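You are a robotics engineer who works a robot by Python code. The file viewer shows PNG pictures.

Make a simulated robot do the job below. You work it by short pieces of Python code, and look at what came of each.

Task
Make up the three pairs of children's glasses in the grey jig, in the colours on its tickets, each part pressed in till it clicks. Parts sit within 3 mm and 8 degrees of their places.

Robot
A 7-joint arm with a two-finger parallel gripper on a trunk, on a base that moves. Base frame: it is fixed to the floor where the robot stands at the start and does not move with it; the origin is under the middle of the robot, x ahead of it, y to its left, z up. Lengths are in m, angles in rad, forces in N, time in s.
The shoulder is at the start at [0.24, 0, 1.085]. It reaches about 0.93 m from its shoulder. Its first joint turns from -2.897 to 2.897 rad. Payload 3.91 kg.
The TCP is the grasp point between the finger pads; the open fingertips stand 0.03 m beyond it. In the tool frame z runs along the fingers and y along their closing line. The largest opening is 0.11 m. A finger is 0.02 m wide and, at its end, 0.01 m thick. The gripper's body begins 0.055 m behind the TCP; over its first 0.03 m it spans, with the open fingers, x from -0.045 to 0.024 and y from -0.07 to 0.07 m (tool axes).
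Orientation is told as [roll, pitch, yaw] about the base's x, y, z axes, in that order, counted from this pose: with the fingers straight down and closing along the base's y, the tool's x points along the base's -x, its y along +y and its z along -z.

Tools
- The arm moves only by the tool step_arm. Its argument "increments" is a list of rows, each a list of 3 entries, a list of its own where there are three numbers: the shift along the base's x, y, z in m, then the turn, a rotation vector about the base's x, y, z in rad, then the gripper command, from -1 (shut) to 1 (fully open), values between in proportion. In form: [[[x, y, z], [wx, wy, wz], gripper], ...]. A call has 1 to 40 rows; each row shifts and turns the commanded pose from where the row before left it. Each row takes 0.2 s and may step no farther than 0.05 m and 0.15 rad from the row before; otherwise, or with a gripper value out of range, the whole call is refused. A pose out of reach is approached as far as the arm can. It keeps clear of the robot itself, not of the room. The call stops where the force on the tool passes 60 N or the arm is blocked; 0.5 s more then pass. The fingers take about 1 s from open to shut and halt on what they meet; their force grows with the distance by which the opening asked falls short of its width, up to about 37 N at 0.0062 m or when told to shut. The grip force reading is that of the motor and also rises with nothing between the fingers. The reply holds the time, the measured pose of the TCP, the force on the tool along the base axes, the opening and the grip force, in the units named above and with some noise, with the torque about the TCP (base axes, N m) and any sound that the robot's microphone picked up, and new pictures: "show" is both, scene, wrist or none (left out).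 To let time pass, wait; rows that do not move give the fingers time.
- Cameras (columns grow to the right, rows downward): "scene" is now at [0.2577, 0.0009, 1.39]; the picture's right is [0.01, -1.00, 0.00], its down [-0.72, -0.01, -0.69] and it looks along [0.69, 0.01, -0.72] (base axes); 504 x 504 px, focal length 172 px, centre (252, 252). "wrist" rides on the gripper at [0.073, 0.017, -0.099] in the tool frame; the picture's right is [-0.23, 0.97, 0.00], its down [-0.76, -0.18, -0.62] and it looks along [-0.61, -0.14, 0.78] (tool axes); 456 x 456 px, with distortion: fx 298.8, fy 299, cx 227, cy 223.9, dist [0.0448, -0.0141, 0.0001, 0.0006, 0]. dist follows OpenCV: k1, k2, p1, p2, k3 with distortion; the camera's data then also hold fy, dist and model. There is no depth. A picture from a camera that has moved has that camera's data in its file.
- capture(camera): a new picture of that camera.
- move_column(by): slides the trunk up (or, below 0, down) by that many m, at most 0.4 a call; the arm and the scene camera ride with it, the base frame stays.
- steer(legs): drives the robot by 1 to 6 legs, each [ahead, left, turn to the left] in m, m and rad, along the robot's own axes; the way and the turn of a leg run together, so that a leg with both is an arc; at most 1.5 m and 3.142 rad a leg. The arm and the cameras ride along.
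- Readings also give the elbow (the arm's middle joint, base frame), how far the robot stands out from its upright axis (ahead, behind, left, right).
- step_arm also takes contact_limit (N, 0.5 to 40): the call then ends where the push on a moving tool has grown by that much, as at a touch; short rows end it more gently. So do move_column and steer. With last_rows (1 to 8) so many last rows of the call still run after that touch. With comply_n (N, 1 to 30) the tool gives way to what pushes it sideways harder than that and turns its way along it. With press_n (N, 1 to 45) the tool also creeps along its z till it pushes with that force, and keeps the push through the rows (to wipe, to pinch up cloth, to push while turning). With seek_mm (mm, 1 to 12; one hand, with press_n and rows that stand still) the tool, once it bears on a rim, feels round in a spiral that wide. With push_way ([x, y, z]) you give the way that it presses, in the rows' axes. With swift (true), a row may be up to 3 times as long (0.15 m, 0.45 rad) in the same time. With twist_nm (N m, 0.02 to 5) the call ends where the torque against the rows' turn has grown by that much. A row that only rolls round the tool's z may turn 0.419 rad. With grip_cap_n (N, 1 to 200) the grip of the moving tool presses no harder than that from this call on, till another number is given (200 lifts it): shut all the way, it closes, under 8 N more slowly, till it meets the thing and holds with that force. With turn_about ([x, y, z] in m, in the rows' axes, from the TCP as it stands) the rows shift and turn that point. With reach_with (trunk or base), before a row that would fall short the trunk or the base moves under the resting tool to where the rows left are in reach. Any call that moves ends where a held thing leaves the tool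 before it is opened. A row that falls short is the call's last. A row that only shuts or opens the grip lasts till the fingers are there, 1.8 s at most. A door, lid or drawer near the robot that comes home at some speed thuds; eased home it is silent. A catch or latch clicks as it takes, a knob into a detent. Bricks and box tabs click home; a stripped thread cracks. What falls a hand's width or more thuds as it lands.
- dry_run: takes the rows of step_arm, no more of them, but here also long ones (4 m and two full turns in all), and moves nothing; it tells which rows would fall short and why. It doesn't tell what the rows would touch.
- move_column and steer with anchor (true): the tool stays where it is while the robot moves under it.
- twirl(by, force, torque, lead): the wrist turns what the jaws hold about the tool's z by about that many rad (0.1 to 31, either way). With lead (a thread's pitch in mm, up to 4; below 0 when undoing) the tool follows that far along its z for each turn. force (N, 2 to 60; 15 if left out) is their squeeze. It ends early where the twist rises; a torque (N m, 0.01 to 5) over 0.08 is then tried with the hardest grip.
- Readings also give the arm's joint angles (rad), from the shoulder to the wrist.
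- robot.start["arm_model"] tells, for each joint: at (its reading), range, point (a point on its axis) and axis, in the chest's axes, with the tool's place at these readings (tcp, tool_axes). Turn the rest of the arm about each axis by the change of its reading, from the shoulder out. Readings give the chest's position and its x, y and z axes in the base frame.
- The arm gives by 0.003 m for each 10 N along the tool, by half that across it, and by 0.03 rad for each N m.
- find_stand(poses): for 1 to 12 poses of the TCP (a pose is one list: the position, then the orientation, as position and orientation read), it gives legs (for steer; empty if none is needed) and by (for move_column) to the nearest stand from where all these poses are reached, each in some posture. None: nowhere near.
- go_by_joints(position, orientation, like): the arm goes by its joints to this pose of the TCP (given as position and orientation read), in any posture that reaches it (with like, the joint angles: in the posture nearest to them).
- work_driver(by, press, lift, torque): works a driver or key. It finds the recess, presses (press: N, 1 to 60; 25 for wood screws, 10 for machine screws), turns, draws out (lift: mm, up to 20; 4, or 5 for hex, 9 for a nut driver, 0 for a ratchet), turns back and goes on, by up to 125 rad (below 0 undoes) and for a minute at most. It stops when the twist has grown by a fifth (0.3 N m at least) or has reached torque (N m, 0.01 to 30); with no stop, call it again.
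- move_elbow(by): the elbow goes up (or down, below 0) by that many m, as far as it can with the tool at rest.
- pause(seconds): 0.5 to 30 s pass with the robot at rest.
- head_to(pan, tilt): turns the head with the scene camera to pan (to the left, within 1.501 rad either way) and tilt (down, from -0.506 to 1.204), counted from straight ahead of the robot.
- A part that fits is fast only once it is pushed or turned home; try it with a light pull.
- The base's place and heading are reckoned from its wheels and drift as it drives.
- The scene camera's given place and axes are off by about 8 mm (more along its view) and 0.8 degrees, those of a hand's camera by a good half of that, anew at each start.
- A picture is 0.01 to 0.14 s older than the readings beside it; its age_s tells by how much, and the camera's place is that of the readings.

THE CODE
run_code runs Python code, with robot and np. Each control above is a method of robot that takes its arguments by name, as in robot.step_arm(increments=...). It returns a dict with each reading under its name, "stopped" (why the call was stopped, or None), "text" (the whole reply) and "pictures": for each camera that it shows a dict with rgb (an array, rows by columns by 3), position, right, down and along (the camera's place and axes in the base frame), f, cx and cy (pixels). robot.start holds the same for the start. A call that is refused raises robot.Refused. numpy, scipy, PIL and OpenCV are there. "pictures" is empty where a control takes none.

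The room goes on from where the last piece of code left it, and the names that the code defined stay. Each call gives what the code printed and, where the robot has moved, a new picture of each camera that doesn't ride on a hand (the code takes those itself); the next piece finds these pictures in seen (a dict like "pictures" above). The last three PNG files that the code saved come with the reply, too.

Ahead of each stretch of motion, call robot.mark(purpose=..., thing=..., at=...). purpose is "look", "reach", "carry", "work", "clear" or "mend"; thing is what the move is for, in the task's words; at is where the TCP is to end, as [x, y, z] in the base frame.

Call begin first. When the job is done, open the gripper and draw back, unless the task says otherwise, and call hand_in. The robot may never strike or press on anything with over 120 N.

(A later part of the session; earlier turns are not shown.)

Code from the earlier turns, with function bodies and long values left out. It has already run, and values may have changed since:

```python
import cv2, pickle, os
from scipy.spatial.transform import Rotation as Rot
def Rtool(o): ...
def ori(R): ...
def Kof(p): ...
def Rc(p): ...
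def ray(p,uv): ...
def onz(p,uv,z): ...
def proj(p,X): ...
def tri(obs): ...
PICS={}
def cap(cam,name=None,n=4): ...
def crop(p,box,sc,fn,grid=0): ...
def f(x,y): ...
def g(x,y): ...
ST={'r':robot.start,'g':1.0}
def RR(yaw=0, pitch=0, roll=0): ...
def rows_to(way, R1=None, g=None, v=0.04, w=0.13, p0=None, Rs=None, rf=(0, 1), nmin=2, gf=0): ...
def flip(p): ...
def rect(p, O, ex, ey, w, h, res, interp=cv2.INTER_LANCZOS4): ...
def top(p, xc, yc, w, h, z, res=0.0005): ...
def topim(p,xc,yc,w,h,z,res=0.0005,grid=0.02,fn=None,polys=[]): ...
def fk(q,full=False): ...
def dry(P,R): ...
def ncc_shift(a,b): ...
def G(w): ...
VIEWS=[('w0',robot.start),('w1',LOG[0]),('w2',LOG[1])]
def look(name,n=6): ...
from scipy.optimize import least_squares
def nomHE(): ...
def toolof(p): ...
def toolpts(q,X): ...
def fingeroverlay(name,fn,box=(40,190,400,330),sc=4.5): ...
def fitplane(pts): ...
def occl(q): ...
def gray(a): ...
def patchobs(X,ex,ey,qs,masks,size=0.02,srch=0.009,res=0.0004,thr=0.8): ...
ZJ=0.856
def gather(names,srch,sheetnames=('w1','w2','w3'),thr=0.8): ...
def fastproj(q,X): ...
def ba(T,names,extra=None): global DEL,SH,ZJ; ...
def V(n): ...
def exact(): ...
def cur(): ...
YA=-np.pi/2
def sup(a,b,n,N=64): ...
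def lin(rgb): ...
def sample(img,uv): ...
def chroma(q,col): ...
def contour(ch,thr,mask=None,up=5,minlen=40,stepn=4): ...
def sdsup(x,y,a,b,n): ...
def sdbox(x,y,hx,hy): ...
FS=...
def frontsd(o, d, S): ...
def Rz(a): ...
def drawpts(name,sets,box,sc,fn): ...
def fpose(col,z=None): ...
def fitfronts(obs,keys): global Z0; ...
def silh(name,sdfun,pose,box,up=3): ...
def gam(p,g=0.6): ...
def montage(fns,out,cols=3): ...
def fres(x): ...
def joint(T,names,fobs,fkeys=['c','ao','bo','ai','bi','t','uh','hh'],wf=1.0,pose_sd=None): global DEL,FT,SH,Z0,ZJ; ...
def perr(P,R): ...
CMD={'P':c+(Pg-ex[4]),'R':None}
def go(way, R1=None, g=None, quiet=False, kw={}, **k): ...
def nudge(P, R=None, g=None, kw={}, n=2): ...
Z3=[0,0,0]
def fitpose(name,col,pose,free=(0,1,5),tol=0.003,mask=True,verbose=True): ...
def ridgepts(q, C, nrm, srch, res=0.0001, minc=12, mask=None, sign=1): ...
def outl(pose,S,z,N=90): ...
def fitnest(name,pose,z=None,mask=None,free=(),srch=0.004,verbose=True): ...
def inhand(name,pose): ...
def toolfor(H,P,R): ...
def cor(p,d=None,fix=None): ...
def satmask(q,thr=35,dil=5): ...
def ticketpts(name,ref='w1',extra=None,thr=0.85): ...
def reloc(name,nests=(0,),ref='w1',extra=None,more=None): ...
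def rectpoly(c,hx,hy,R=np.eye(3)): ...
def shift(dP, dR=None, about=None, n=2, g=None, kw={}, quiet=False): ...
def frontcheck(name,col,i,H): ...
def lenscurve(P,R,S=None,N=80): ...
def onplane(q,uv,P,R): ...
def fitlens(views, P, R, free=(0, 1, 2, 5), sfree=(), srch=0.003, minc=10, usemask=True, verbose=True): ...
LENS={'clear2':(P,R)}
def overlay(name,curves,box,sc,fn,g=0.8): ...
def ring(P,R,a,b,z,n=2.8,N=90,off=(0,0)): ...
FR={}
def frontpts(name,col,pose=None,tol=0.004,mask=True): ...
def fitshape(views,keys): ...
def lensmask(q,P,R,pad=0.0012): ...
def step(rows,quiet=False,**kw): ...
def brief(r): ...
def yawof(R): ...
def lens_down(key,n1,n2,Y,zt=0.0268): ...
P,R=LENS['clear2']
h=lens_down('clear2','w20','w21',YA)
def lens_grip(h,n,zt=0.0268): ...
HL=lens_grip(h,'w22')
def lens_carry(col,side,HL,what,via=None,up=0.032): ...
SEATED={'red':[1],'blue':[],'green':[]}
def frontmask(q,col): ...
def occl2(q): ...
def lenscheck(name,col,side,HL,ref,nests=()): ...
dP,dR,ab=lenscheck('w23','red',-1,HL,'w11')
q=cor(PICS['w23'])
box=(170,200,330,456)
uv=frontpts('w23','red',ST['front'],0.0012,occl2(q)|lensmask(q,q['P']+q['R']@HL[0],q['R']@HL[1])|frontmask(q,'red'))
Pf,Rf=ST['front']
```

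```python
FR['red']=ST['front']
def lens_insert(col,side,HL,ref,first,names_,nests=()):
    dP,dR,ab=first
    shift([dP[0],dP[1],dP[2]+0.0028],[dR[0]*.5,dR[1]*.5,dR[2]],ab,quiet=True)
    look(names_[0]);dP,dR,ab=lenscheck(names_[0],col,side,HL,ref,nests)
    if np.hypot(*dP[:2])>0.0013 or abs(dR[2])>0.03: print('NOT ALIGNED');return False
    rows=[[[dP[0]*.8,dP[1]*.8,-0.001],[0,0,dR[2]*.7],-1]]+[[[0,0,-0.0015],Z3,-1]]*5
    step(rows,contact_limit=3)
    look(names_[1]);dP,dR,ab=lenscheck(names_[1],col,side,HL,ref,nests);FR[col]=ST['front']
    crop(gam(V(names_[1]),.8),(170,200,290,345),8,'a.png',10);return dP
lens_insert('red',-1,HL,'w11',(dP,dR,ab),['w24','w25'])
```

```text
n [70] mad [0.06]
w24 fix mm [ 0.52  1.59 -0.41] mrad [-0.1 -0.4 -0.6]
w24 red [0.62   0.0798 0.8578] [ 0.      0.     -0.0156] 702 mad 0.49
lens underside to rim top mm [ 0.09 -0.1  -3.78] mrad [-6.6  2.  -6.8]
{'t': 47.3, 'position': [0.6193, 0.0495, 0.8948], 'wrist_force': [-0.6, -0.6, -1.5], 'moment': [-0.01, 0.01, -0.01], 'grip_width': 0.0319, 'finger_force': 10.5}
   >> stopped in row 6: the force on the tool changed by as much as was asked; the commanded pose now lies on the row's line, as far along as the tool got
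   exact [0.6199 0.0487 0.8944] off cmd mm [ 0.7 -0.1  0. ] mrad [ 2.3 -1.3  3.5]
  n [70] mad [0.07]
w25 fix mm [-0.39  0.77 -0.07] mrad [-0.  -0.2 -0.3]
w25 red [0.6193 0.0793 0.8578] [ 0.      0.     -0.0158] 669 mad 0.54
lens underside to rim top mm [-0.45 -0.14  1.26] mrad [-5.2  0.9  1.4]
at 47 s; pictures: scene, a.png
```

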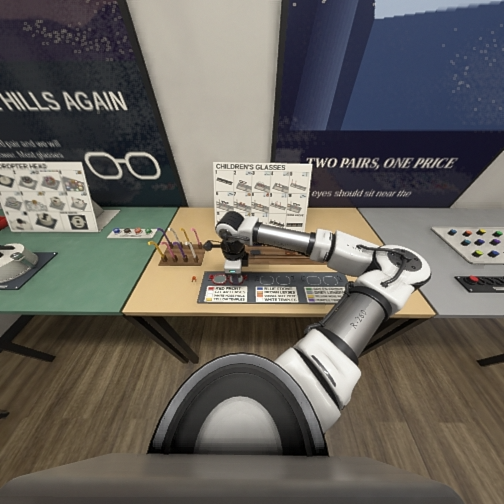

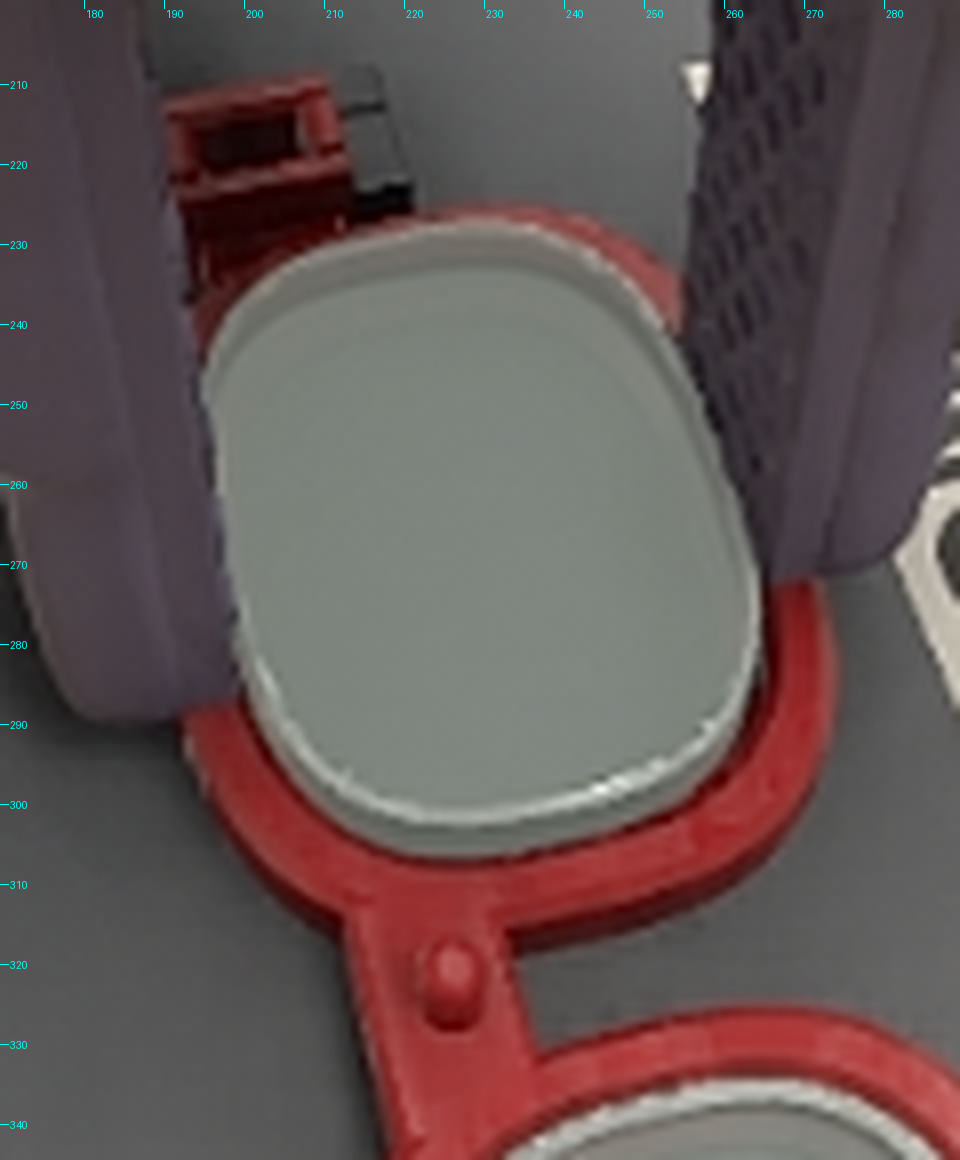

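```python
def lens_release(col,side,name,ref,go_w=0.039,nests=()):
    g=G(go_w);step([[Z3,Z3,g],[[0,0,0.004],Z3,g],[[0,0,0.004],Z3,g]],quiet=True)
    look(name);reloc(name,nests,ref=ref);Pf,Rf=FR[col]
    a=fitlens([name],Pf+Rf@[0,side*0.03,0.0085],Rf,free=(0,1,2,5),minc=5,usemask=False,srch=0.002)
    b=fitlens([name],a[0],a[1],free=(0,1,2,3,4,5),minc=5,srch=0.0012,usemask=False)
    off=(a[0]-Pf)@Rf-[0,side*.03,0];print('lens off seat mm',(off*1000).round(1))
    crop(gam(V(name),.8),(170,200,290,345),8,'a.png',10);return off,Rot.from_matrix(b[1]@Rf.T).as_rotvec()
def lens_press(what,total=0.0145):
    robot.mark(purpose='work',thing=what,at=(CMD['P']-[0,0,0.007]).round(4).tolist())
    gp=G(0.004);return step([[Z3,Z3,gp],[[0,0,-0.0045],Z3,gp]]+[[[0,0,-(total-0.0045)/4],Z3,gp]]*4)
off,tl=lens_release('red',-1,'w26','w11')
if np.hypot(*off[:2])<0.0015 and off[2]<0.010 and abs(tl[:2]).max()<0.05:
    lens_press('second clear lens');look('w27');crop(gam(V('w27'),.8),(170,200,330,456),5,'b.png',10)
```

```text
n [72] mad [0.07]
w26 fix mm [0.35 0.9  1.04] mrad [ 0.2  0.5 -0.5]
['w26'] [0.6192 0.0496 0.8666] [ 0.     0.    -0.011] [79] mad 0.11 {}
['w26'] [0.6192 0.0493 0.8661] [-0.009  0.004 -0.007] [79] mad 0.15 {}
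lens off seat mm [0.4 0.3 8.8]
{'t': 52.1, 'position': [0.6189, 0.0506, 0.8954], 'wrist_force': [-0.9, -0.4, 21.4], 'moment': [-0.15, 0.07, -0.03], 'grip_width': 0.0041, 'finger_force': 0.5}
   >> heard: snap
   exact [0.619  0.0494 0.8947] off cmd mm [-0.1  0.6  6.8] mrad [ 0.6 -4.1  2.3]
at 52 s; pictures: scene, a.png, b.png
```

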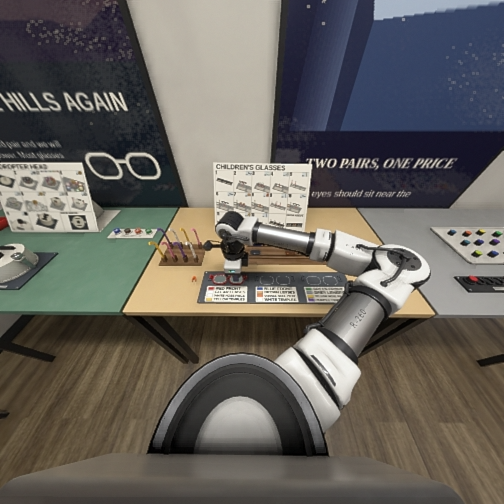

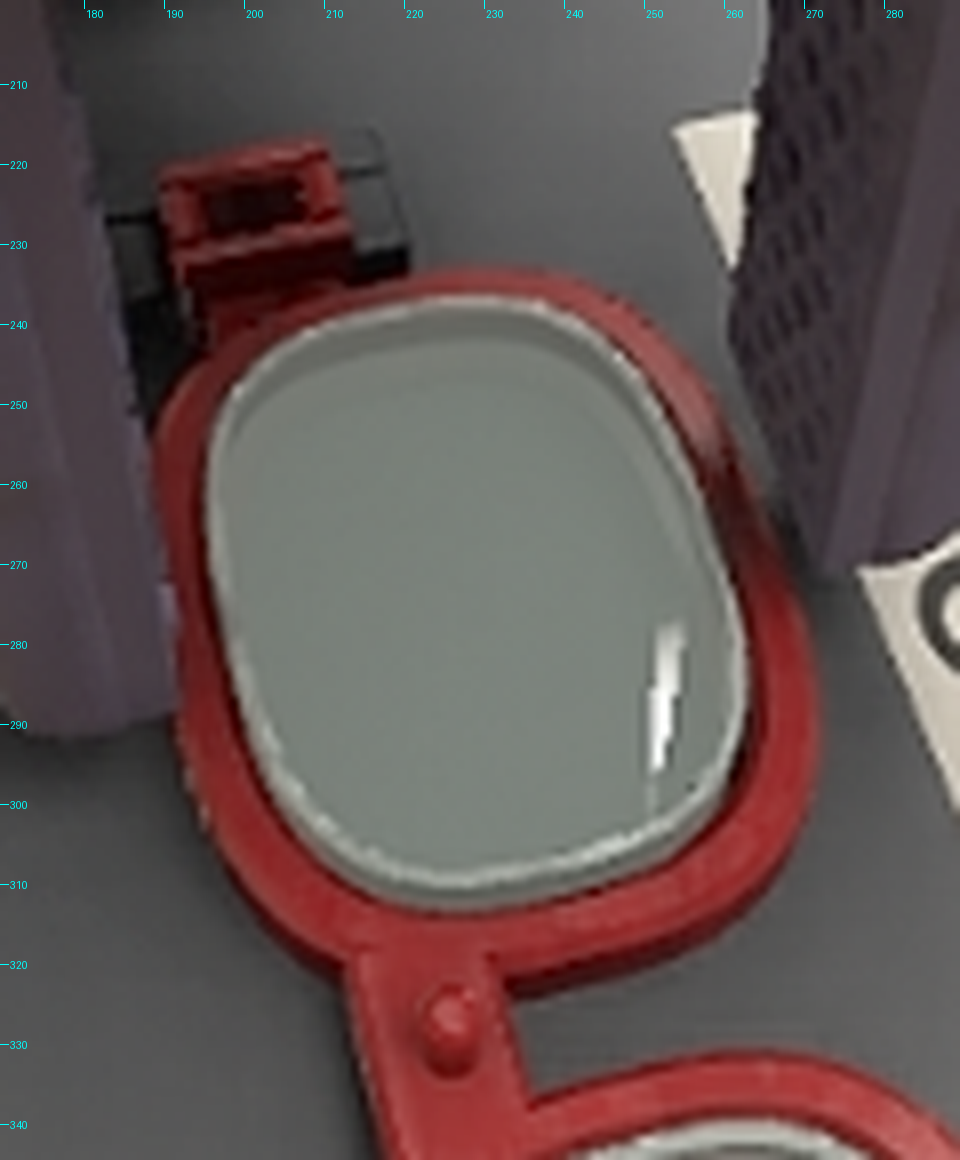

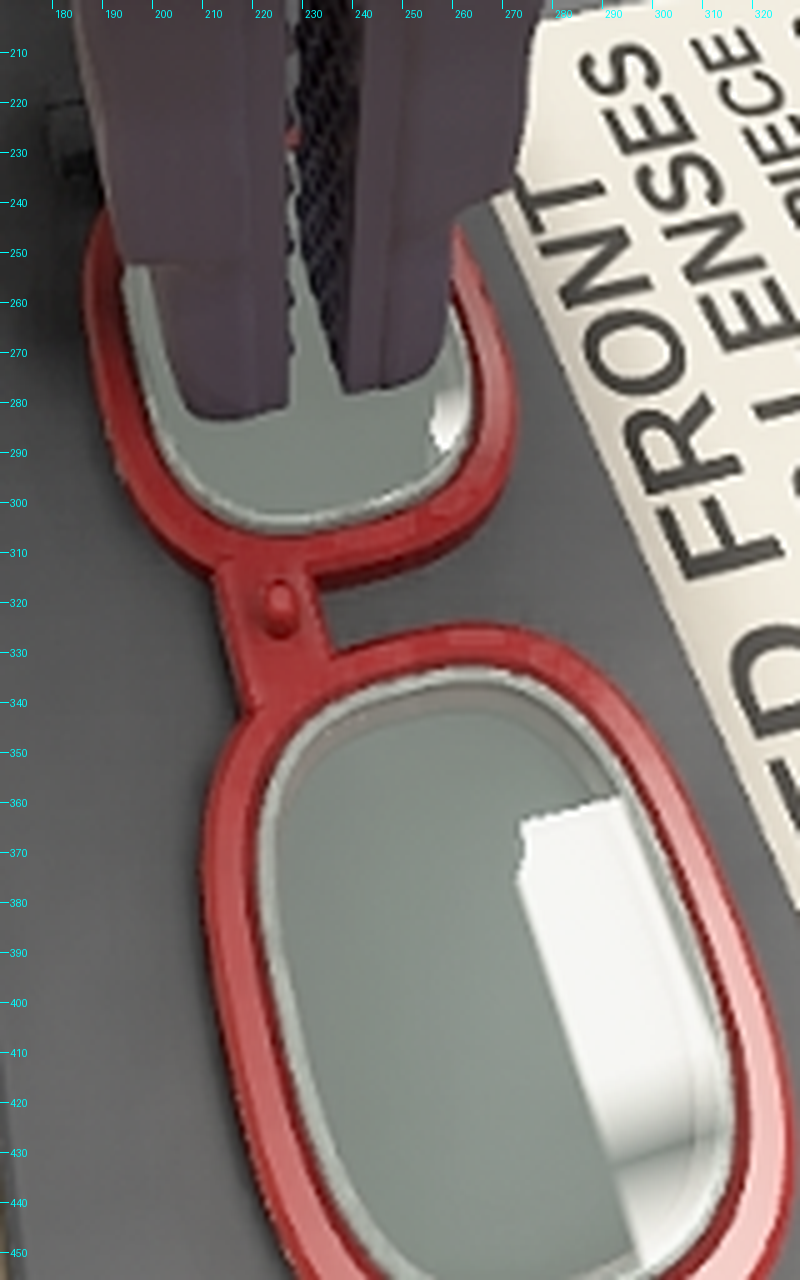

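```python
SEATED['red']=[1,-1]
robot.mark(purpose='reach',thing='white nose piece',at=[0.79,0.063,0.886])
r=go([CMD['P']+[0,0,0.04],[0.775,0.062,0.93],[0.79,0.063,0.912]],RR(YA-0.15),G(0.044),gf=0.1)
look('w28');crop(gam(V('w28'),1),(150,190,330,456),5,'a.png',10)
topim(V('w28'),0.79,0.063,0.05,0.05,0.858,res=0.00006,grid=0.005,fn='/tmp/t/0.bmp');topim(V('w1'),0.79,0.063,0.05,0.05,0.858,res=0.00006,grid=0.005,fn='/tmp/t/1.bmp')
montage(['/tmp/t/0.bmp','/tmp/t/1.bmp'],'b.png')
```

```text
{'t': 54.0, 'position': [0.7898, 0.0644, 0.9123], 'wrist_force': [0.2, -0.7, 1.0], 'moment': [0.03, 0.0, 0.02], 'grip_width': 0.0439, 'finger_force': 0.1}
   exact [0.7899 0.0625 0.9125] off cmd mm [-0.1 -0.5  0.5] mrad [0.5 4.2 1.3]
at 54 s; pictures: scene, a.png, b.png
```

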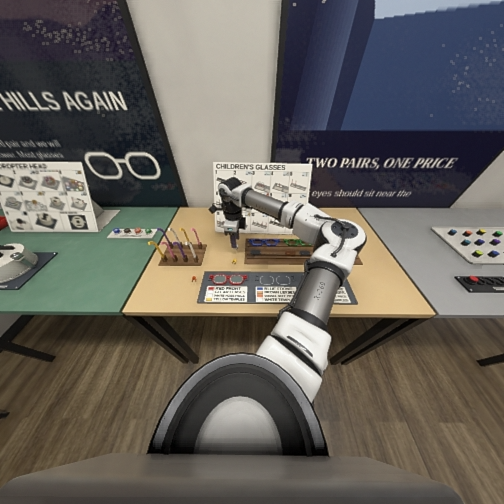

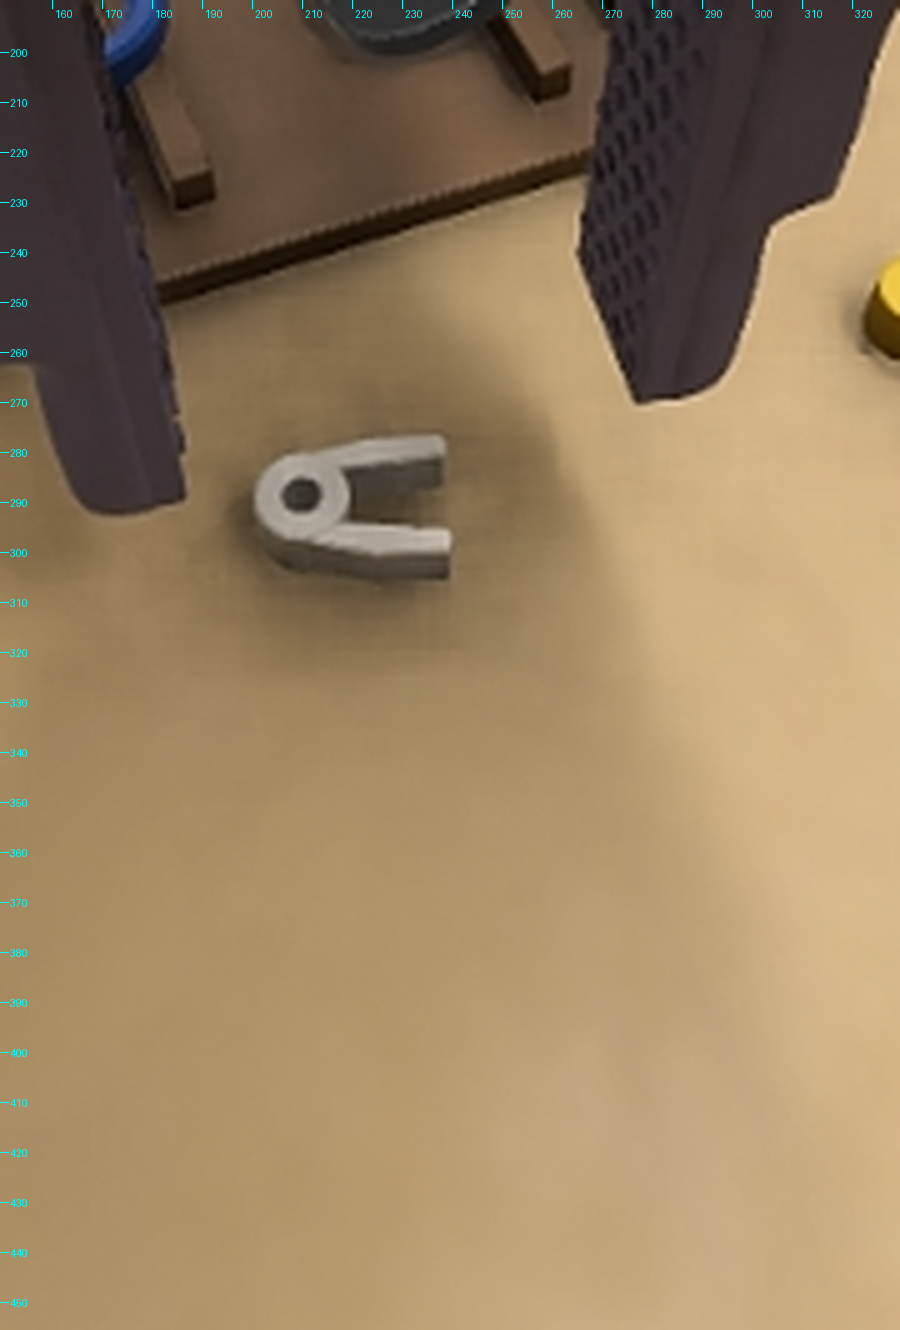

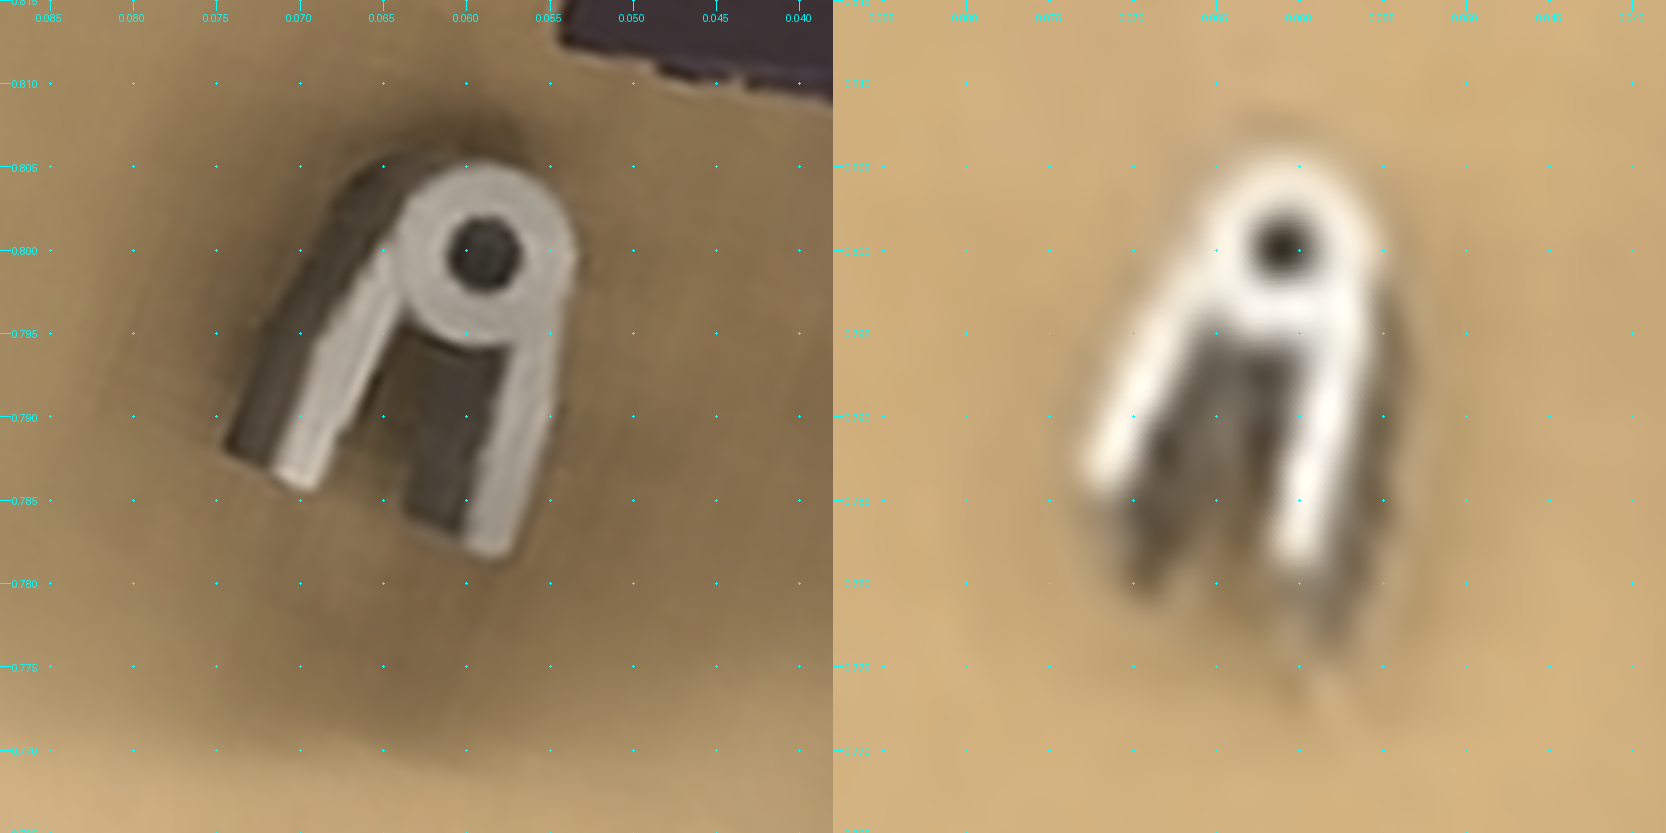

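```python
VR=dict(VIEWS)
fx=[];rd=[]
for n in('w7','w8','w11','w15','w16','w17','w18','w23','w24','w25','w26'):
    p=PICS[n];P,R=toolof(p);fx.append(p['fix'][:3]);rd.append(P+p['fix'][:3]-VR[n]['position'])
fx=np.array(fx)*1000;rd=np.array(rd)*1000;print('true-cam',fx.mean(0).round(2),fx.std(0).round(2),'true-read',rd.mean(0).round(2),rd.std(0).round(2))
BIAS=np.array([0.0003,0.0004,0.0001])
def look(name,n=6,usecmd=True):
    p=cap('wrist',name,n);p['gw']=ST['r']['grip_width'];VIEWS.append((name,ST['r']));p['cmd']=(CMD['P'].copy(),CMD['R'].copy());p['rd']=np.array(ST['r']['position'])
    P,R=toolof(p);p['fix0']=np.r_[(p['rd']-P)*0.5+BIAS,0,0,0];p['fix']=p['fix0'].copy();return p
p=PICS['w28'];p['fix']=np.r_[(np.array(VR['w28']['position'])+CMD['P']-2*toolof(p)[0])/3+BIAS,0,0,0]
NS=dict(R=0.0055,r=0.0023,L=0.0167,wo=0.0076,wi=0.0046,h=0.007)
def noseout(S=None):
    S=NS if S is None else S;C=[];N=[]
    for a in np.linspace(-1.45,1.45,18): u=np.array([np.cos(a),np.sin(a)]);C.append(S['R']*u);N.append(u)
    for a in np.linspace(np.pi-.4,np.pi+.4,4): u=np.array([np.cos(a),np.sin(a)]);C.append(S['R']*u);N.append(u)
    for a in np.linspace(0,2*np.pi,20,endpoint=False): u=np.array([np.cos(a),np.sin(a)]);C.append(S['r']*u);N.append(-u)
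    for s in(1,-1):
        for x in np.linspace(-0.0105,-S['L']+0.001,7): C.append([x,s*S['wo']]);N.append([0,s]);C.append([x,s*S['wi']]);N.append([0,-s])
        for y in np.linspace(S['wi']+0.0009,S['wo']-0.0009,3): C.append([-S['L'],s*y]);N.append([-1,0])
    C=np.array(C);N=np.array(N,float);return np.c_[C,np.zeros(len(C))],np.c_[N,np.zeros(len(N))]
from scipy.ndimage import gaussian_filter1d as gf1
def edgefind(q,img,C,N,srch,res=0.00005,ming=4,mask=None):
    t=np.arange(-srch,srch+1e-9,res);X=C[:,None,:]+t[None,:,None]*N[:,None,:];uv=fastproj(q,X.reshape(-1,3)).reshape(len(C),len(t),2)
    v=sample(img,uv);g=-gf1(v,0.00015/res,axis=1,order=1,mode='nearest')/res*0.0005
    k=(g*np.exp(-0.5*(t/srch/1.2)**2)).argmax(1);i=np.arange(len(C));ok=(g[i,k]>ming)&(k>1)&(k<len(t)-2)&(uv.min((1,2))>1)&(uv.max((1,2))<454)
    u=uv[i,k]
    if mask is not None: ui=u.clip(0,455).round().astype(int);ok&=mask[ui[:,1],ui[:,0]]==0
    return u,ok
def feat(q,col):
    a=q['rgb'].astype(np.float32);r,g,b=a[...,0],a[...,1],a[...,2]
    return {'white':b,'yellow':(r+g)/2-0.7*b,'orange':r-0.5*b-0.2*g}[col]
def fitedges(views,col,P,R,outfun,S,free=(0,1,2,5),sfree=(),srch=(0.0012,0.0007,0.0006),ming=6,maskf=None,verbose=True):
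    P=np.array(P,float);S=dict(S)
    for sr in srch:
        D=[]
        for n in views:
            q=cor(PICS[n]);C,N=outfun(S);u,ok=edgefind(q,feat(q,col),C@R.T+P,N@R.T,sr,ming=ming,mask=maskf(q) if maskf else None);D.append((q,u[ok],ok))
        def un(x):
            v=np.zeros(6);v[list(free)]=x[:len(free)];S2=dict(S);S2.update(zip(sfree,x[len(free):]));return P+v[:3],Rot.from_rotvec(v[3:]).as_matrix()@R,S2
        def res(x):
            P2,R2,S2=un(x);C,N=outfun(S2);out=[]
            for q,u,ok in D:
                a=fastproj(q,C[ok]@R2.T+P2);Tn=np.cross(N[ok],[0,0,1]);b=fastproj(q,(C[ok]+1e-4*Tn)@R2.T+P2)-a;b/=np.linalg.norm(b,axis=1)[:,None]
                out.append((u-a)[:,0]*b[:,1]-(u-a)[:,1]*b[:,0])
            return np.concatenate(out)
        s=least_squares(res,np.r_[np.zeros(len(free)),[S[k] for k in sfree]],loss='cauchy',f_scale=0.35,x_scale=[.001 if i<3 else .05 for i in free]+[.001]*len(sfree));P,R,S=un(s.x)
    if verbose: print(views,P.round(4),Rot.from_matrix(R).as_rotvec().round(3),[len(u) for q,u,ok in D],'mad',(1.48*np.median(abs(s.fun))).round(2),{k:round(float(S[k]),5) for k in sfree})
    return P,R,S
P,R,S=fitedges(['w28'],'white',[0.8003,0.0602,0.8595],Rz(-0.34),noseout,NS,free=(0,1,5),sfree=('R','r','L','wo','wi'))
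P,R,S=fitedges(['w28','w1'],'white',P,R,noseout,S,sfree=('R','r','L','wo','wi'));NS.update(S);NOSE={'white':(P,R)}
a=fitedges(['w1','w0'],'yellow',[0.7145,0.063,0.8595],Rz(-0.15),noseout,NS,srch=(0.003,0.002,0.0015));NOSE['yellow']=a[:2]
a=fitedges(['w1','w0'],'orange',[0.629,0.207,0.8595],Rz(0.25),noseout,NS,srch=(0.003,0.002,0.0015));NOSE['orange']=a[:2]
C=noseout()[0]
overlay('w28',[(C@R.T+P,(255,0,0)),((C-[0,0,0.006])@R.T+P,(0,255,0)),((C-[0,0,0.008])@R.T+P,(0,255,255))],(192,268,248,314),20,'a.png',1)
Pf,Rf=FR['red']
def circ(P,R,r,z,off,N=24): t=np.linspace(0,2*np.pi,N,endpoint=False);return np.c_[r*np.cos(t)+off[0],r*np.sin(t)+off[1],np.full(N,z)]@R.T+P
fs=[]
for k,(n,box) in enumerate((('w26',(210,312,244,346)),('w18',(186,215,220,249)))):
    q=cor(PICS[n]);ps=fitpose(n,'red',FR['red'],mask=occl2(q)|frontmask(q,'red'),tol=0.002)
    overlay(n,[(circ(*ps,0.0018,0.0063,(0.009,0)),(0,255,0)),(circ(*ps,0.0012,0.011,(0.009,0)),(0,255,255))],box,22,'/tmp/t/%d.bmp'%k);fs.append('/tmp/t/%d.bmp'%k)
montage(fs,'b.png')
```

```text
true-cam [0.34 0.47 0.18] [0.35 0.48 0.49] true-read [ 0.16  0.23 -0.88] [0.47 0.47 0.41]
['w28'] [0.8002 0.061  0.8595] [ 0.     0.    -0.352] [76] mad 0.11 {'R': 0.00543, 'r': 0.00223, 'L': 0.01666, 'wo': 0.00736, 'wi': 0.00439}
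['w28', 'w1'] [0.8001 0.0605 0.8585] [ 0.    0.   -0.35] [76, 76] mad 0.1 {'R': 0.00546, 'r': 0.00223, 'L': 0.01679, 'wo': 0.00739, 'wi': 0.0044}
['w1', 'w0'] [0.7177 0.0628 0.8572] [ 0.     0.    -0.304] [76, 60] mad 0.22 {}
['w1', 'w0'] [0.6303 0.2069 0.8579] [0.    0.    0.175] [76, 54] mad 0.31 {}
w26 red [0.6192 0.0792 0.8578] [ 0.     0.    -0.014] 723 mad 0.48
w18 red [0.6198 0.0797 0.8578] [ 0.     0.    -0.001] 356 mad 0.52
at 54 s; pictures: a.png, b.png
```

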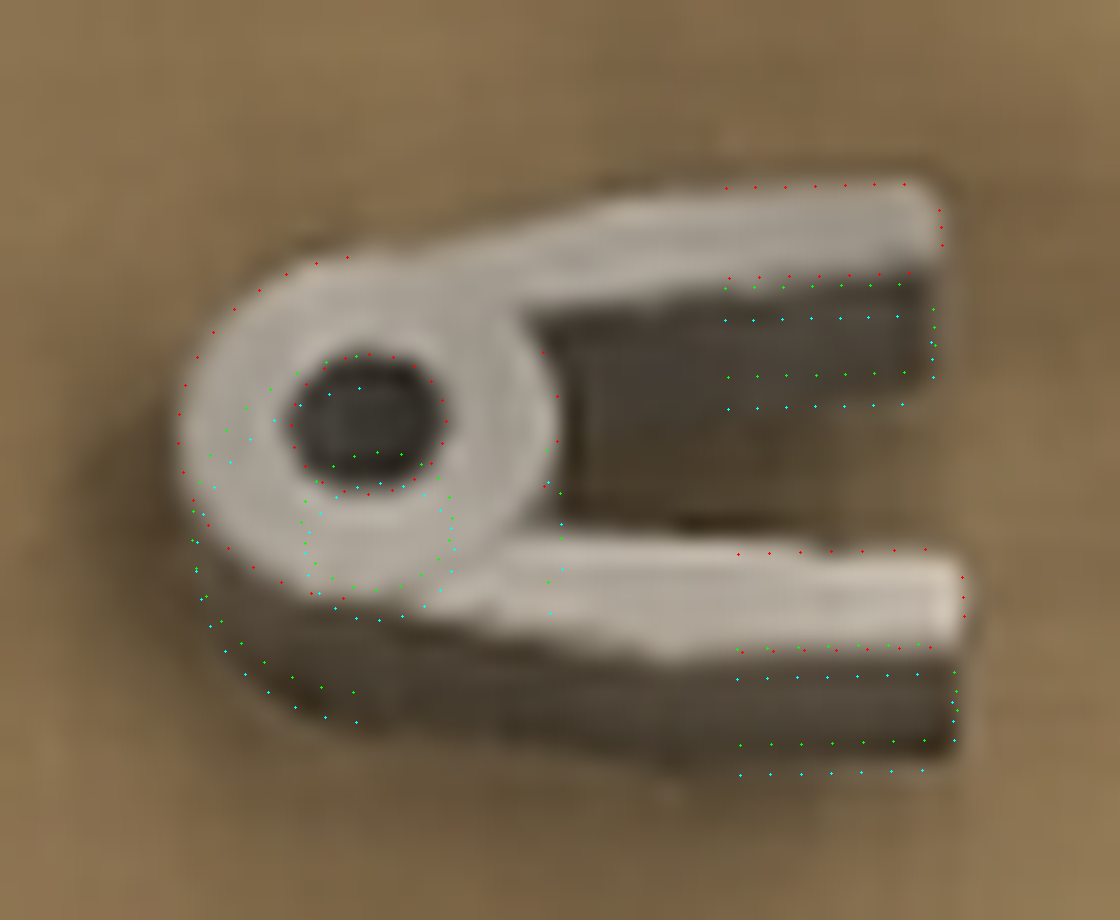

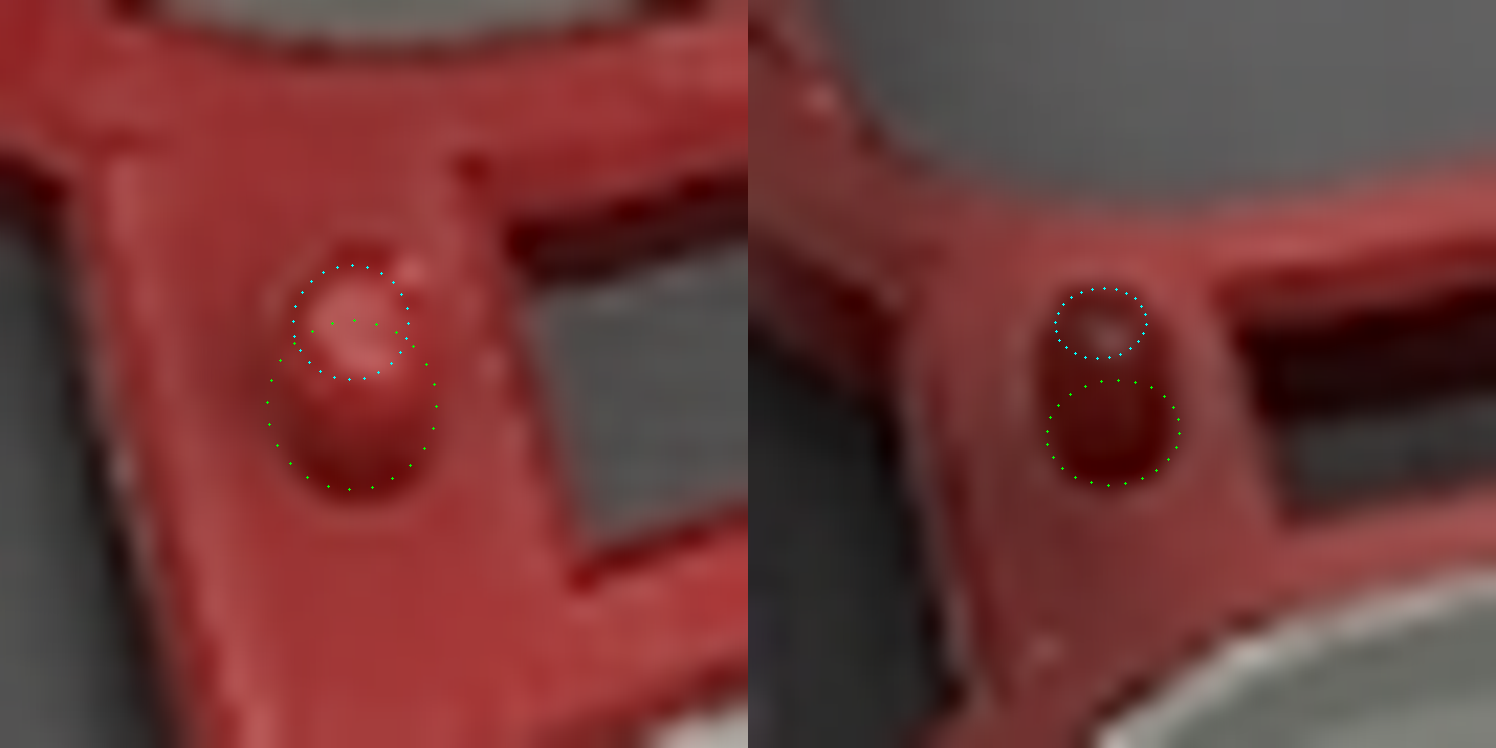

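```python
RB=np.array([0.00016,0.00023,-0.00088]);CB=np.array([0.00034,0.00047,0.00018])
def look(name,n=6):
    p=cap('wrist',name,n);p['gw']=ST['r']['grip_width'];VIEWS.append((name,ST['r']));p['cmd']=(CMD['P'].copy(),CMD['R'].copy());p['rd']=np.array(ST['r']['position'])
    P,R=toolof(p);p['fix0']=np.r_[(p['rd']+RB-P+CB)*0.5,0,0,0];p['fix']=p['fix0'].copy();return p
ZN=0.8581
def nose_down(col,n1,n2,Y,zt=0.0252):
    P,R=NOSE[col];P=np.r_[P[:2],ZN];P,R,S=fitedges([n1],col,P,R,noseout,NS,free=(0,1,5),srch=(0.002,0.0012,0.0007,0.0006));q=cor(PICS[n1])
    Pg=P+R@[-0.00565,0,0]+[0,0,zt];Rg=RR(Y+yawof(R));dP=Pg-q['P'];dR=Rot.from_matrix(Rg@q['R'].T).as_rotvec();print('to go',(dP*1000).round(1),(dR*1000).round(1))
    go(CMD['P']+dP+[0,0,0.0005],Rot.from_rotvec(dR*[.5,.5,1]).as_matrix()@CMD['R'],G(0.034),v=0.012,w=0.08)
    look(n2);fitedges([n2],col,P,R,noseout,NS,srch=(0.0015,0.0007,0.0006))
    P,R,S=fitedges([n2],col,P,R,noseout,NS,free=(0,1,5),srch=(0.0015,0.0007,0.0006));NOSE[col]=(P,R)
    h=inhand(n2,(P,R));print('in hand',h[0].round(4),(h[0]+h[1]@[-0.00565,0,0]).round(4))
    overlay(n2,[(noseout()[0]@R.T+P,(255,0,0))],(180,220,290,310),10,'a.png',1);return h
h=nose_down('white','w28','w29',YA)
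```

```text
['w28'] [0.8    0.0603 0.8581] [ 0.     0.    -0.352] [76] mad 0.12 {}
to go [  4.5  -1.5 -29.1] [  -0.9   -4.1 -202.8]
{'t': 55.1, 'position': [0.7951, 0.0615, 0.8827], 'wrist_force': [0.5, 0.6, 0.6], 'moment': [0.01, 0.0, -0.02], 'grip_width': 0.0347, 'finger_force': 0.1}
   exact [0.7954 0.0623 0.8842] off cmd mm [0.9 0.7 0.8] mrad [3.3 4.2 3.2]
['w29'] [0.8004 0.0608 0.8571] [ 0.     0.    -0.345] [76] mad 0.16 {}
['w29'] [0.8007 0.0613 0.8581] [ 0.     0.    -0.347] [75] mad 0.21 {}
in hand [0.0009 0.0053 0.025 ] [ 0.0009 -0.0003  0.025 ]
at 55 s; pictures: scene, a.png
```

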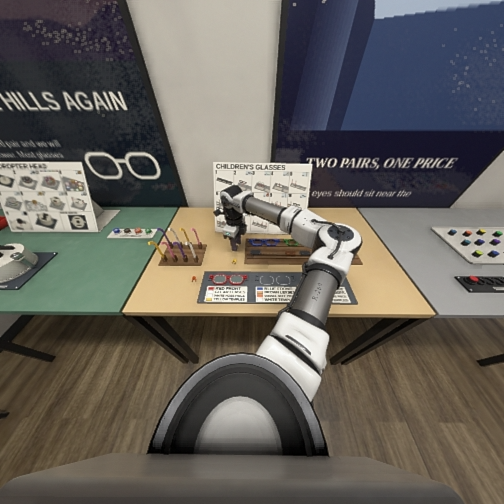

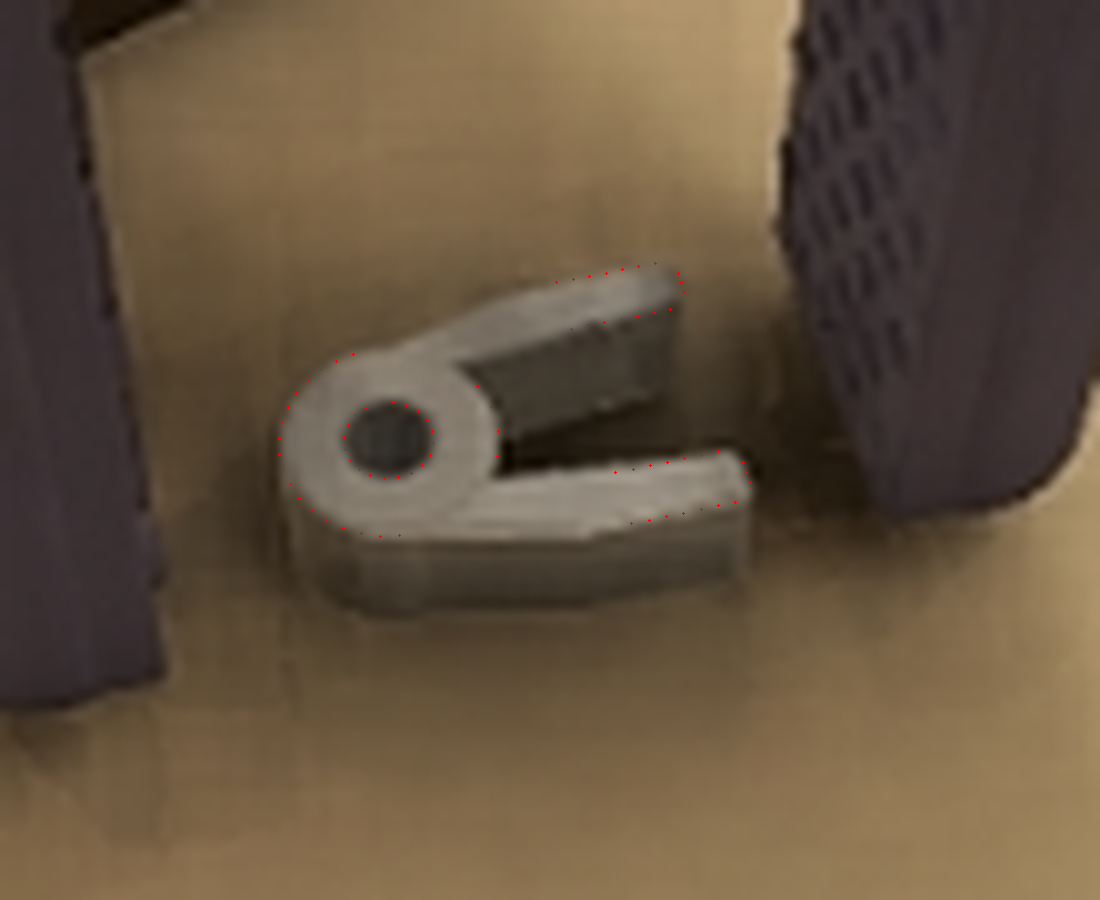

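```python
def nose_grip(col,h,n):
    step([[Z3,Z3,G(0.028)],[Z3,Z3,-1]],grip_cap_n=28)
    look(n);q=cor(PICS[n]);P,R=q['P']+q['R']@h[0],q['R']@h[1]
    b=fitedges([n],col,P,R,noseout,NS,srch=(0.0015,0.0007,0.0006));a=fitedges([n],col,P,R,noseout,NS,free=(0,1,5),srch=(0.0015,0.0007,0.0006))
    HN=inhand(n,a[:2]);print('in hand',HN[0].round(4),inhand(n,b[:2])[0].round(4))
    overlay(n,[(noseout()[0]@a[1].T+a[0],(255,0,0))],(180,220,290,310),8,'b.png',1);return HN
HN=nose_grip('white',h,'w30')
assert 0.019<ST['r']['grip_width']<0.024
def nose_carry(col,fcol,HN,what,via=None,up=0.04):
    Pf,Rf=FR[fcol];peg=Pf+Rf@[0.009,0,0.011]
    Pt,Rt=toolfor(HN,peg+[0,0,0.007+0.008],Rf)
    robot.mark(purpose='carry',thing=what,at=[round(Pt[0],4),round(Pt[1],4),0.8965])
    d=CMD['P']-Pt;d[2]=0;d=d/np.linalg.norm(d)
    go([CMD['P']+[0,0,up]]+([] if via is None else via)+[Pt+d*0.018+[0,0,0.02],Pt],Rt,v=0.04)
def nosemask(q,P,R):
    m=np.zeros((456,456),np.uint8);C=np.array([[x,y,z] for x in(0.0065,-0.018) for y in(-.0085,.0085) for z in(0.0005,-0.008)])@R.T+P
    cv2.fillConvexPoly(m,cv2.convexHull(proj(q,C).round().astype(np.int32)),1);return m
def nosecheck(name,col,fcol,HN,ref,nests=()):
    reloc(name,nests,ref=ref);q=cor(PICS[name]);P=q['P']+q['R']@HN[0];R=q['R']@HN[1]
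    P,R,S=fitedges([name],col,P,R,noseout,NS,free=(0,1,5),srch=(0.0007,0.0006))
    Pf,Rf=fitpose(name,fcol,FR[fcol],mask=occl2(q)|nosemask(q,P,R)|frontmask(q,fcol),tol=0.002);ST['front']=(Pf,Rf)
    peg=Pf+Rf@[0.009,0,0.011];bot=P+R@[0,0,-0.007];dP=peg-bot;dR=Rot.from_matrix(Rf@R.T).as_rotvec()
    print('hole mouth to peg tip mm',(dP*1000).round(2),'mrad',(dR*1000).round(1),'in hand',inhand(name,(P,R))[0].round(4))
    overlay(name,[(noseout()[0]@R.T+P,(255,0,0)),(circ(Pf,Rf,0.0019,0.0063,(0.009,0)),(0,255,0)),(circ(P,R,0.0022,-0.007,(0,0)),(0,255,255))],(170,200,300,360),8,'a.png',0.9)
    return dP,dR,bot-q['P']
nose_carry('white','red',HN,'white nose piece')
look('w31');dP,dR,ab=nosecheck('w31','white','red',HN,'w11')
```

```text
{'t': 56.3, 'position': [0.7951, 0.0613, 0.8824], 'wrist_force': [-0.5, 0.1, 0.3], 'moment': [0.01, 0.02, 0.02], 'grip_width': 0.0215, 'finger_force': 25.2}
   >> mean force: [-0.05, 0.06, -0.01]
   exact [0.7954 0.0621 0.8839] off cmd mm [0.9 0.5 0.4] mrad [3.4 4.2 3.3]
['w30'] [0.8008 0.0605 0.8571] [ 0.    -0.    -0.345] [66] mad 0.25 {}
['w30'] [0.801  0.0609 0.8578] [ 0.    -0.    -0.345] [66] mad 0.27 {}
in hand [0.0008 0.0057 0.025 ] [0.0003 0.0056 0.0257]
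{'t': 58.1, 'position': [0.6221, 0.0798, 0.9097], 'wrist_force': [0.0, 0.2, -1.0], 'moment': [0.02, 0.0, 0.0], 'grip_width': 0.0215, 'finger_force': 24.7}
   exact [0.6218 0.079  0.9096] off cmd mm [-0.8  0.6  0.8] mrad [-3.4  4.8  5.5]
  n [98] mad [0.05]
w31 fix mm [-0.06  0.55  0.34] mrad [-0.4  0.2 -1.9]
['w31'] [0.6274 0.0802 0.8849] [-0.004  0.005 -0.026] [63] mad 0.25 {}
w31 red [0.619  0.079  0.8578] [ 0.      0.     -0.0024] 595 mad 0.63
hole mouth to peg tip mm [ 0.63 -1.24 -9.14] mrad [ 3.7 -5.  23.6] in hand [0.0008 0.0058 0.025 ]
at 58 s; pictures: scene, b.png, a.png
```

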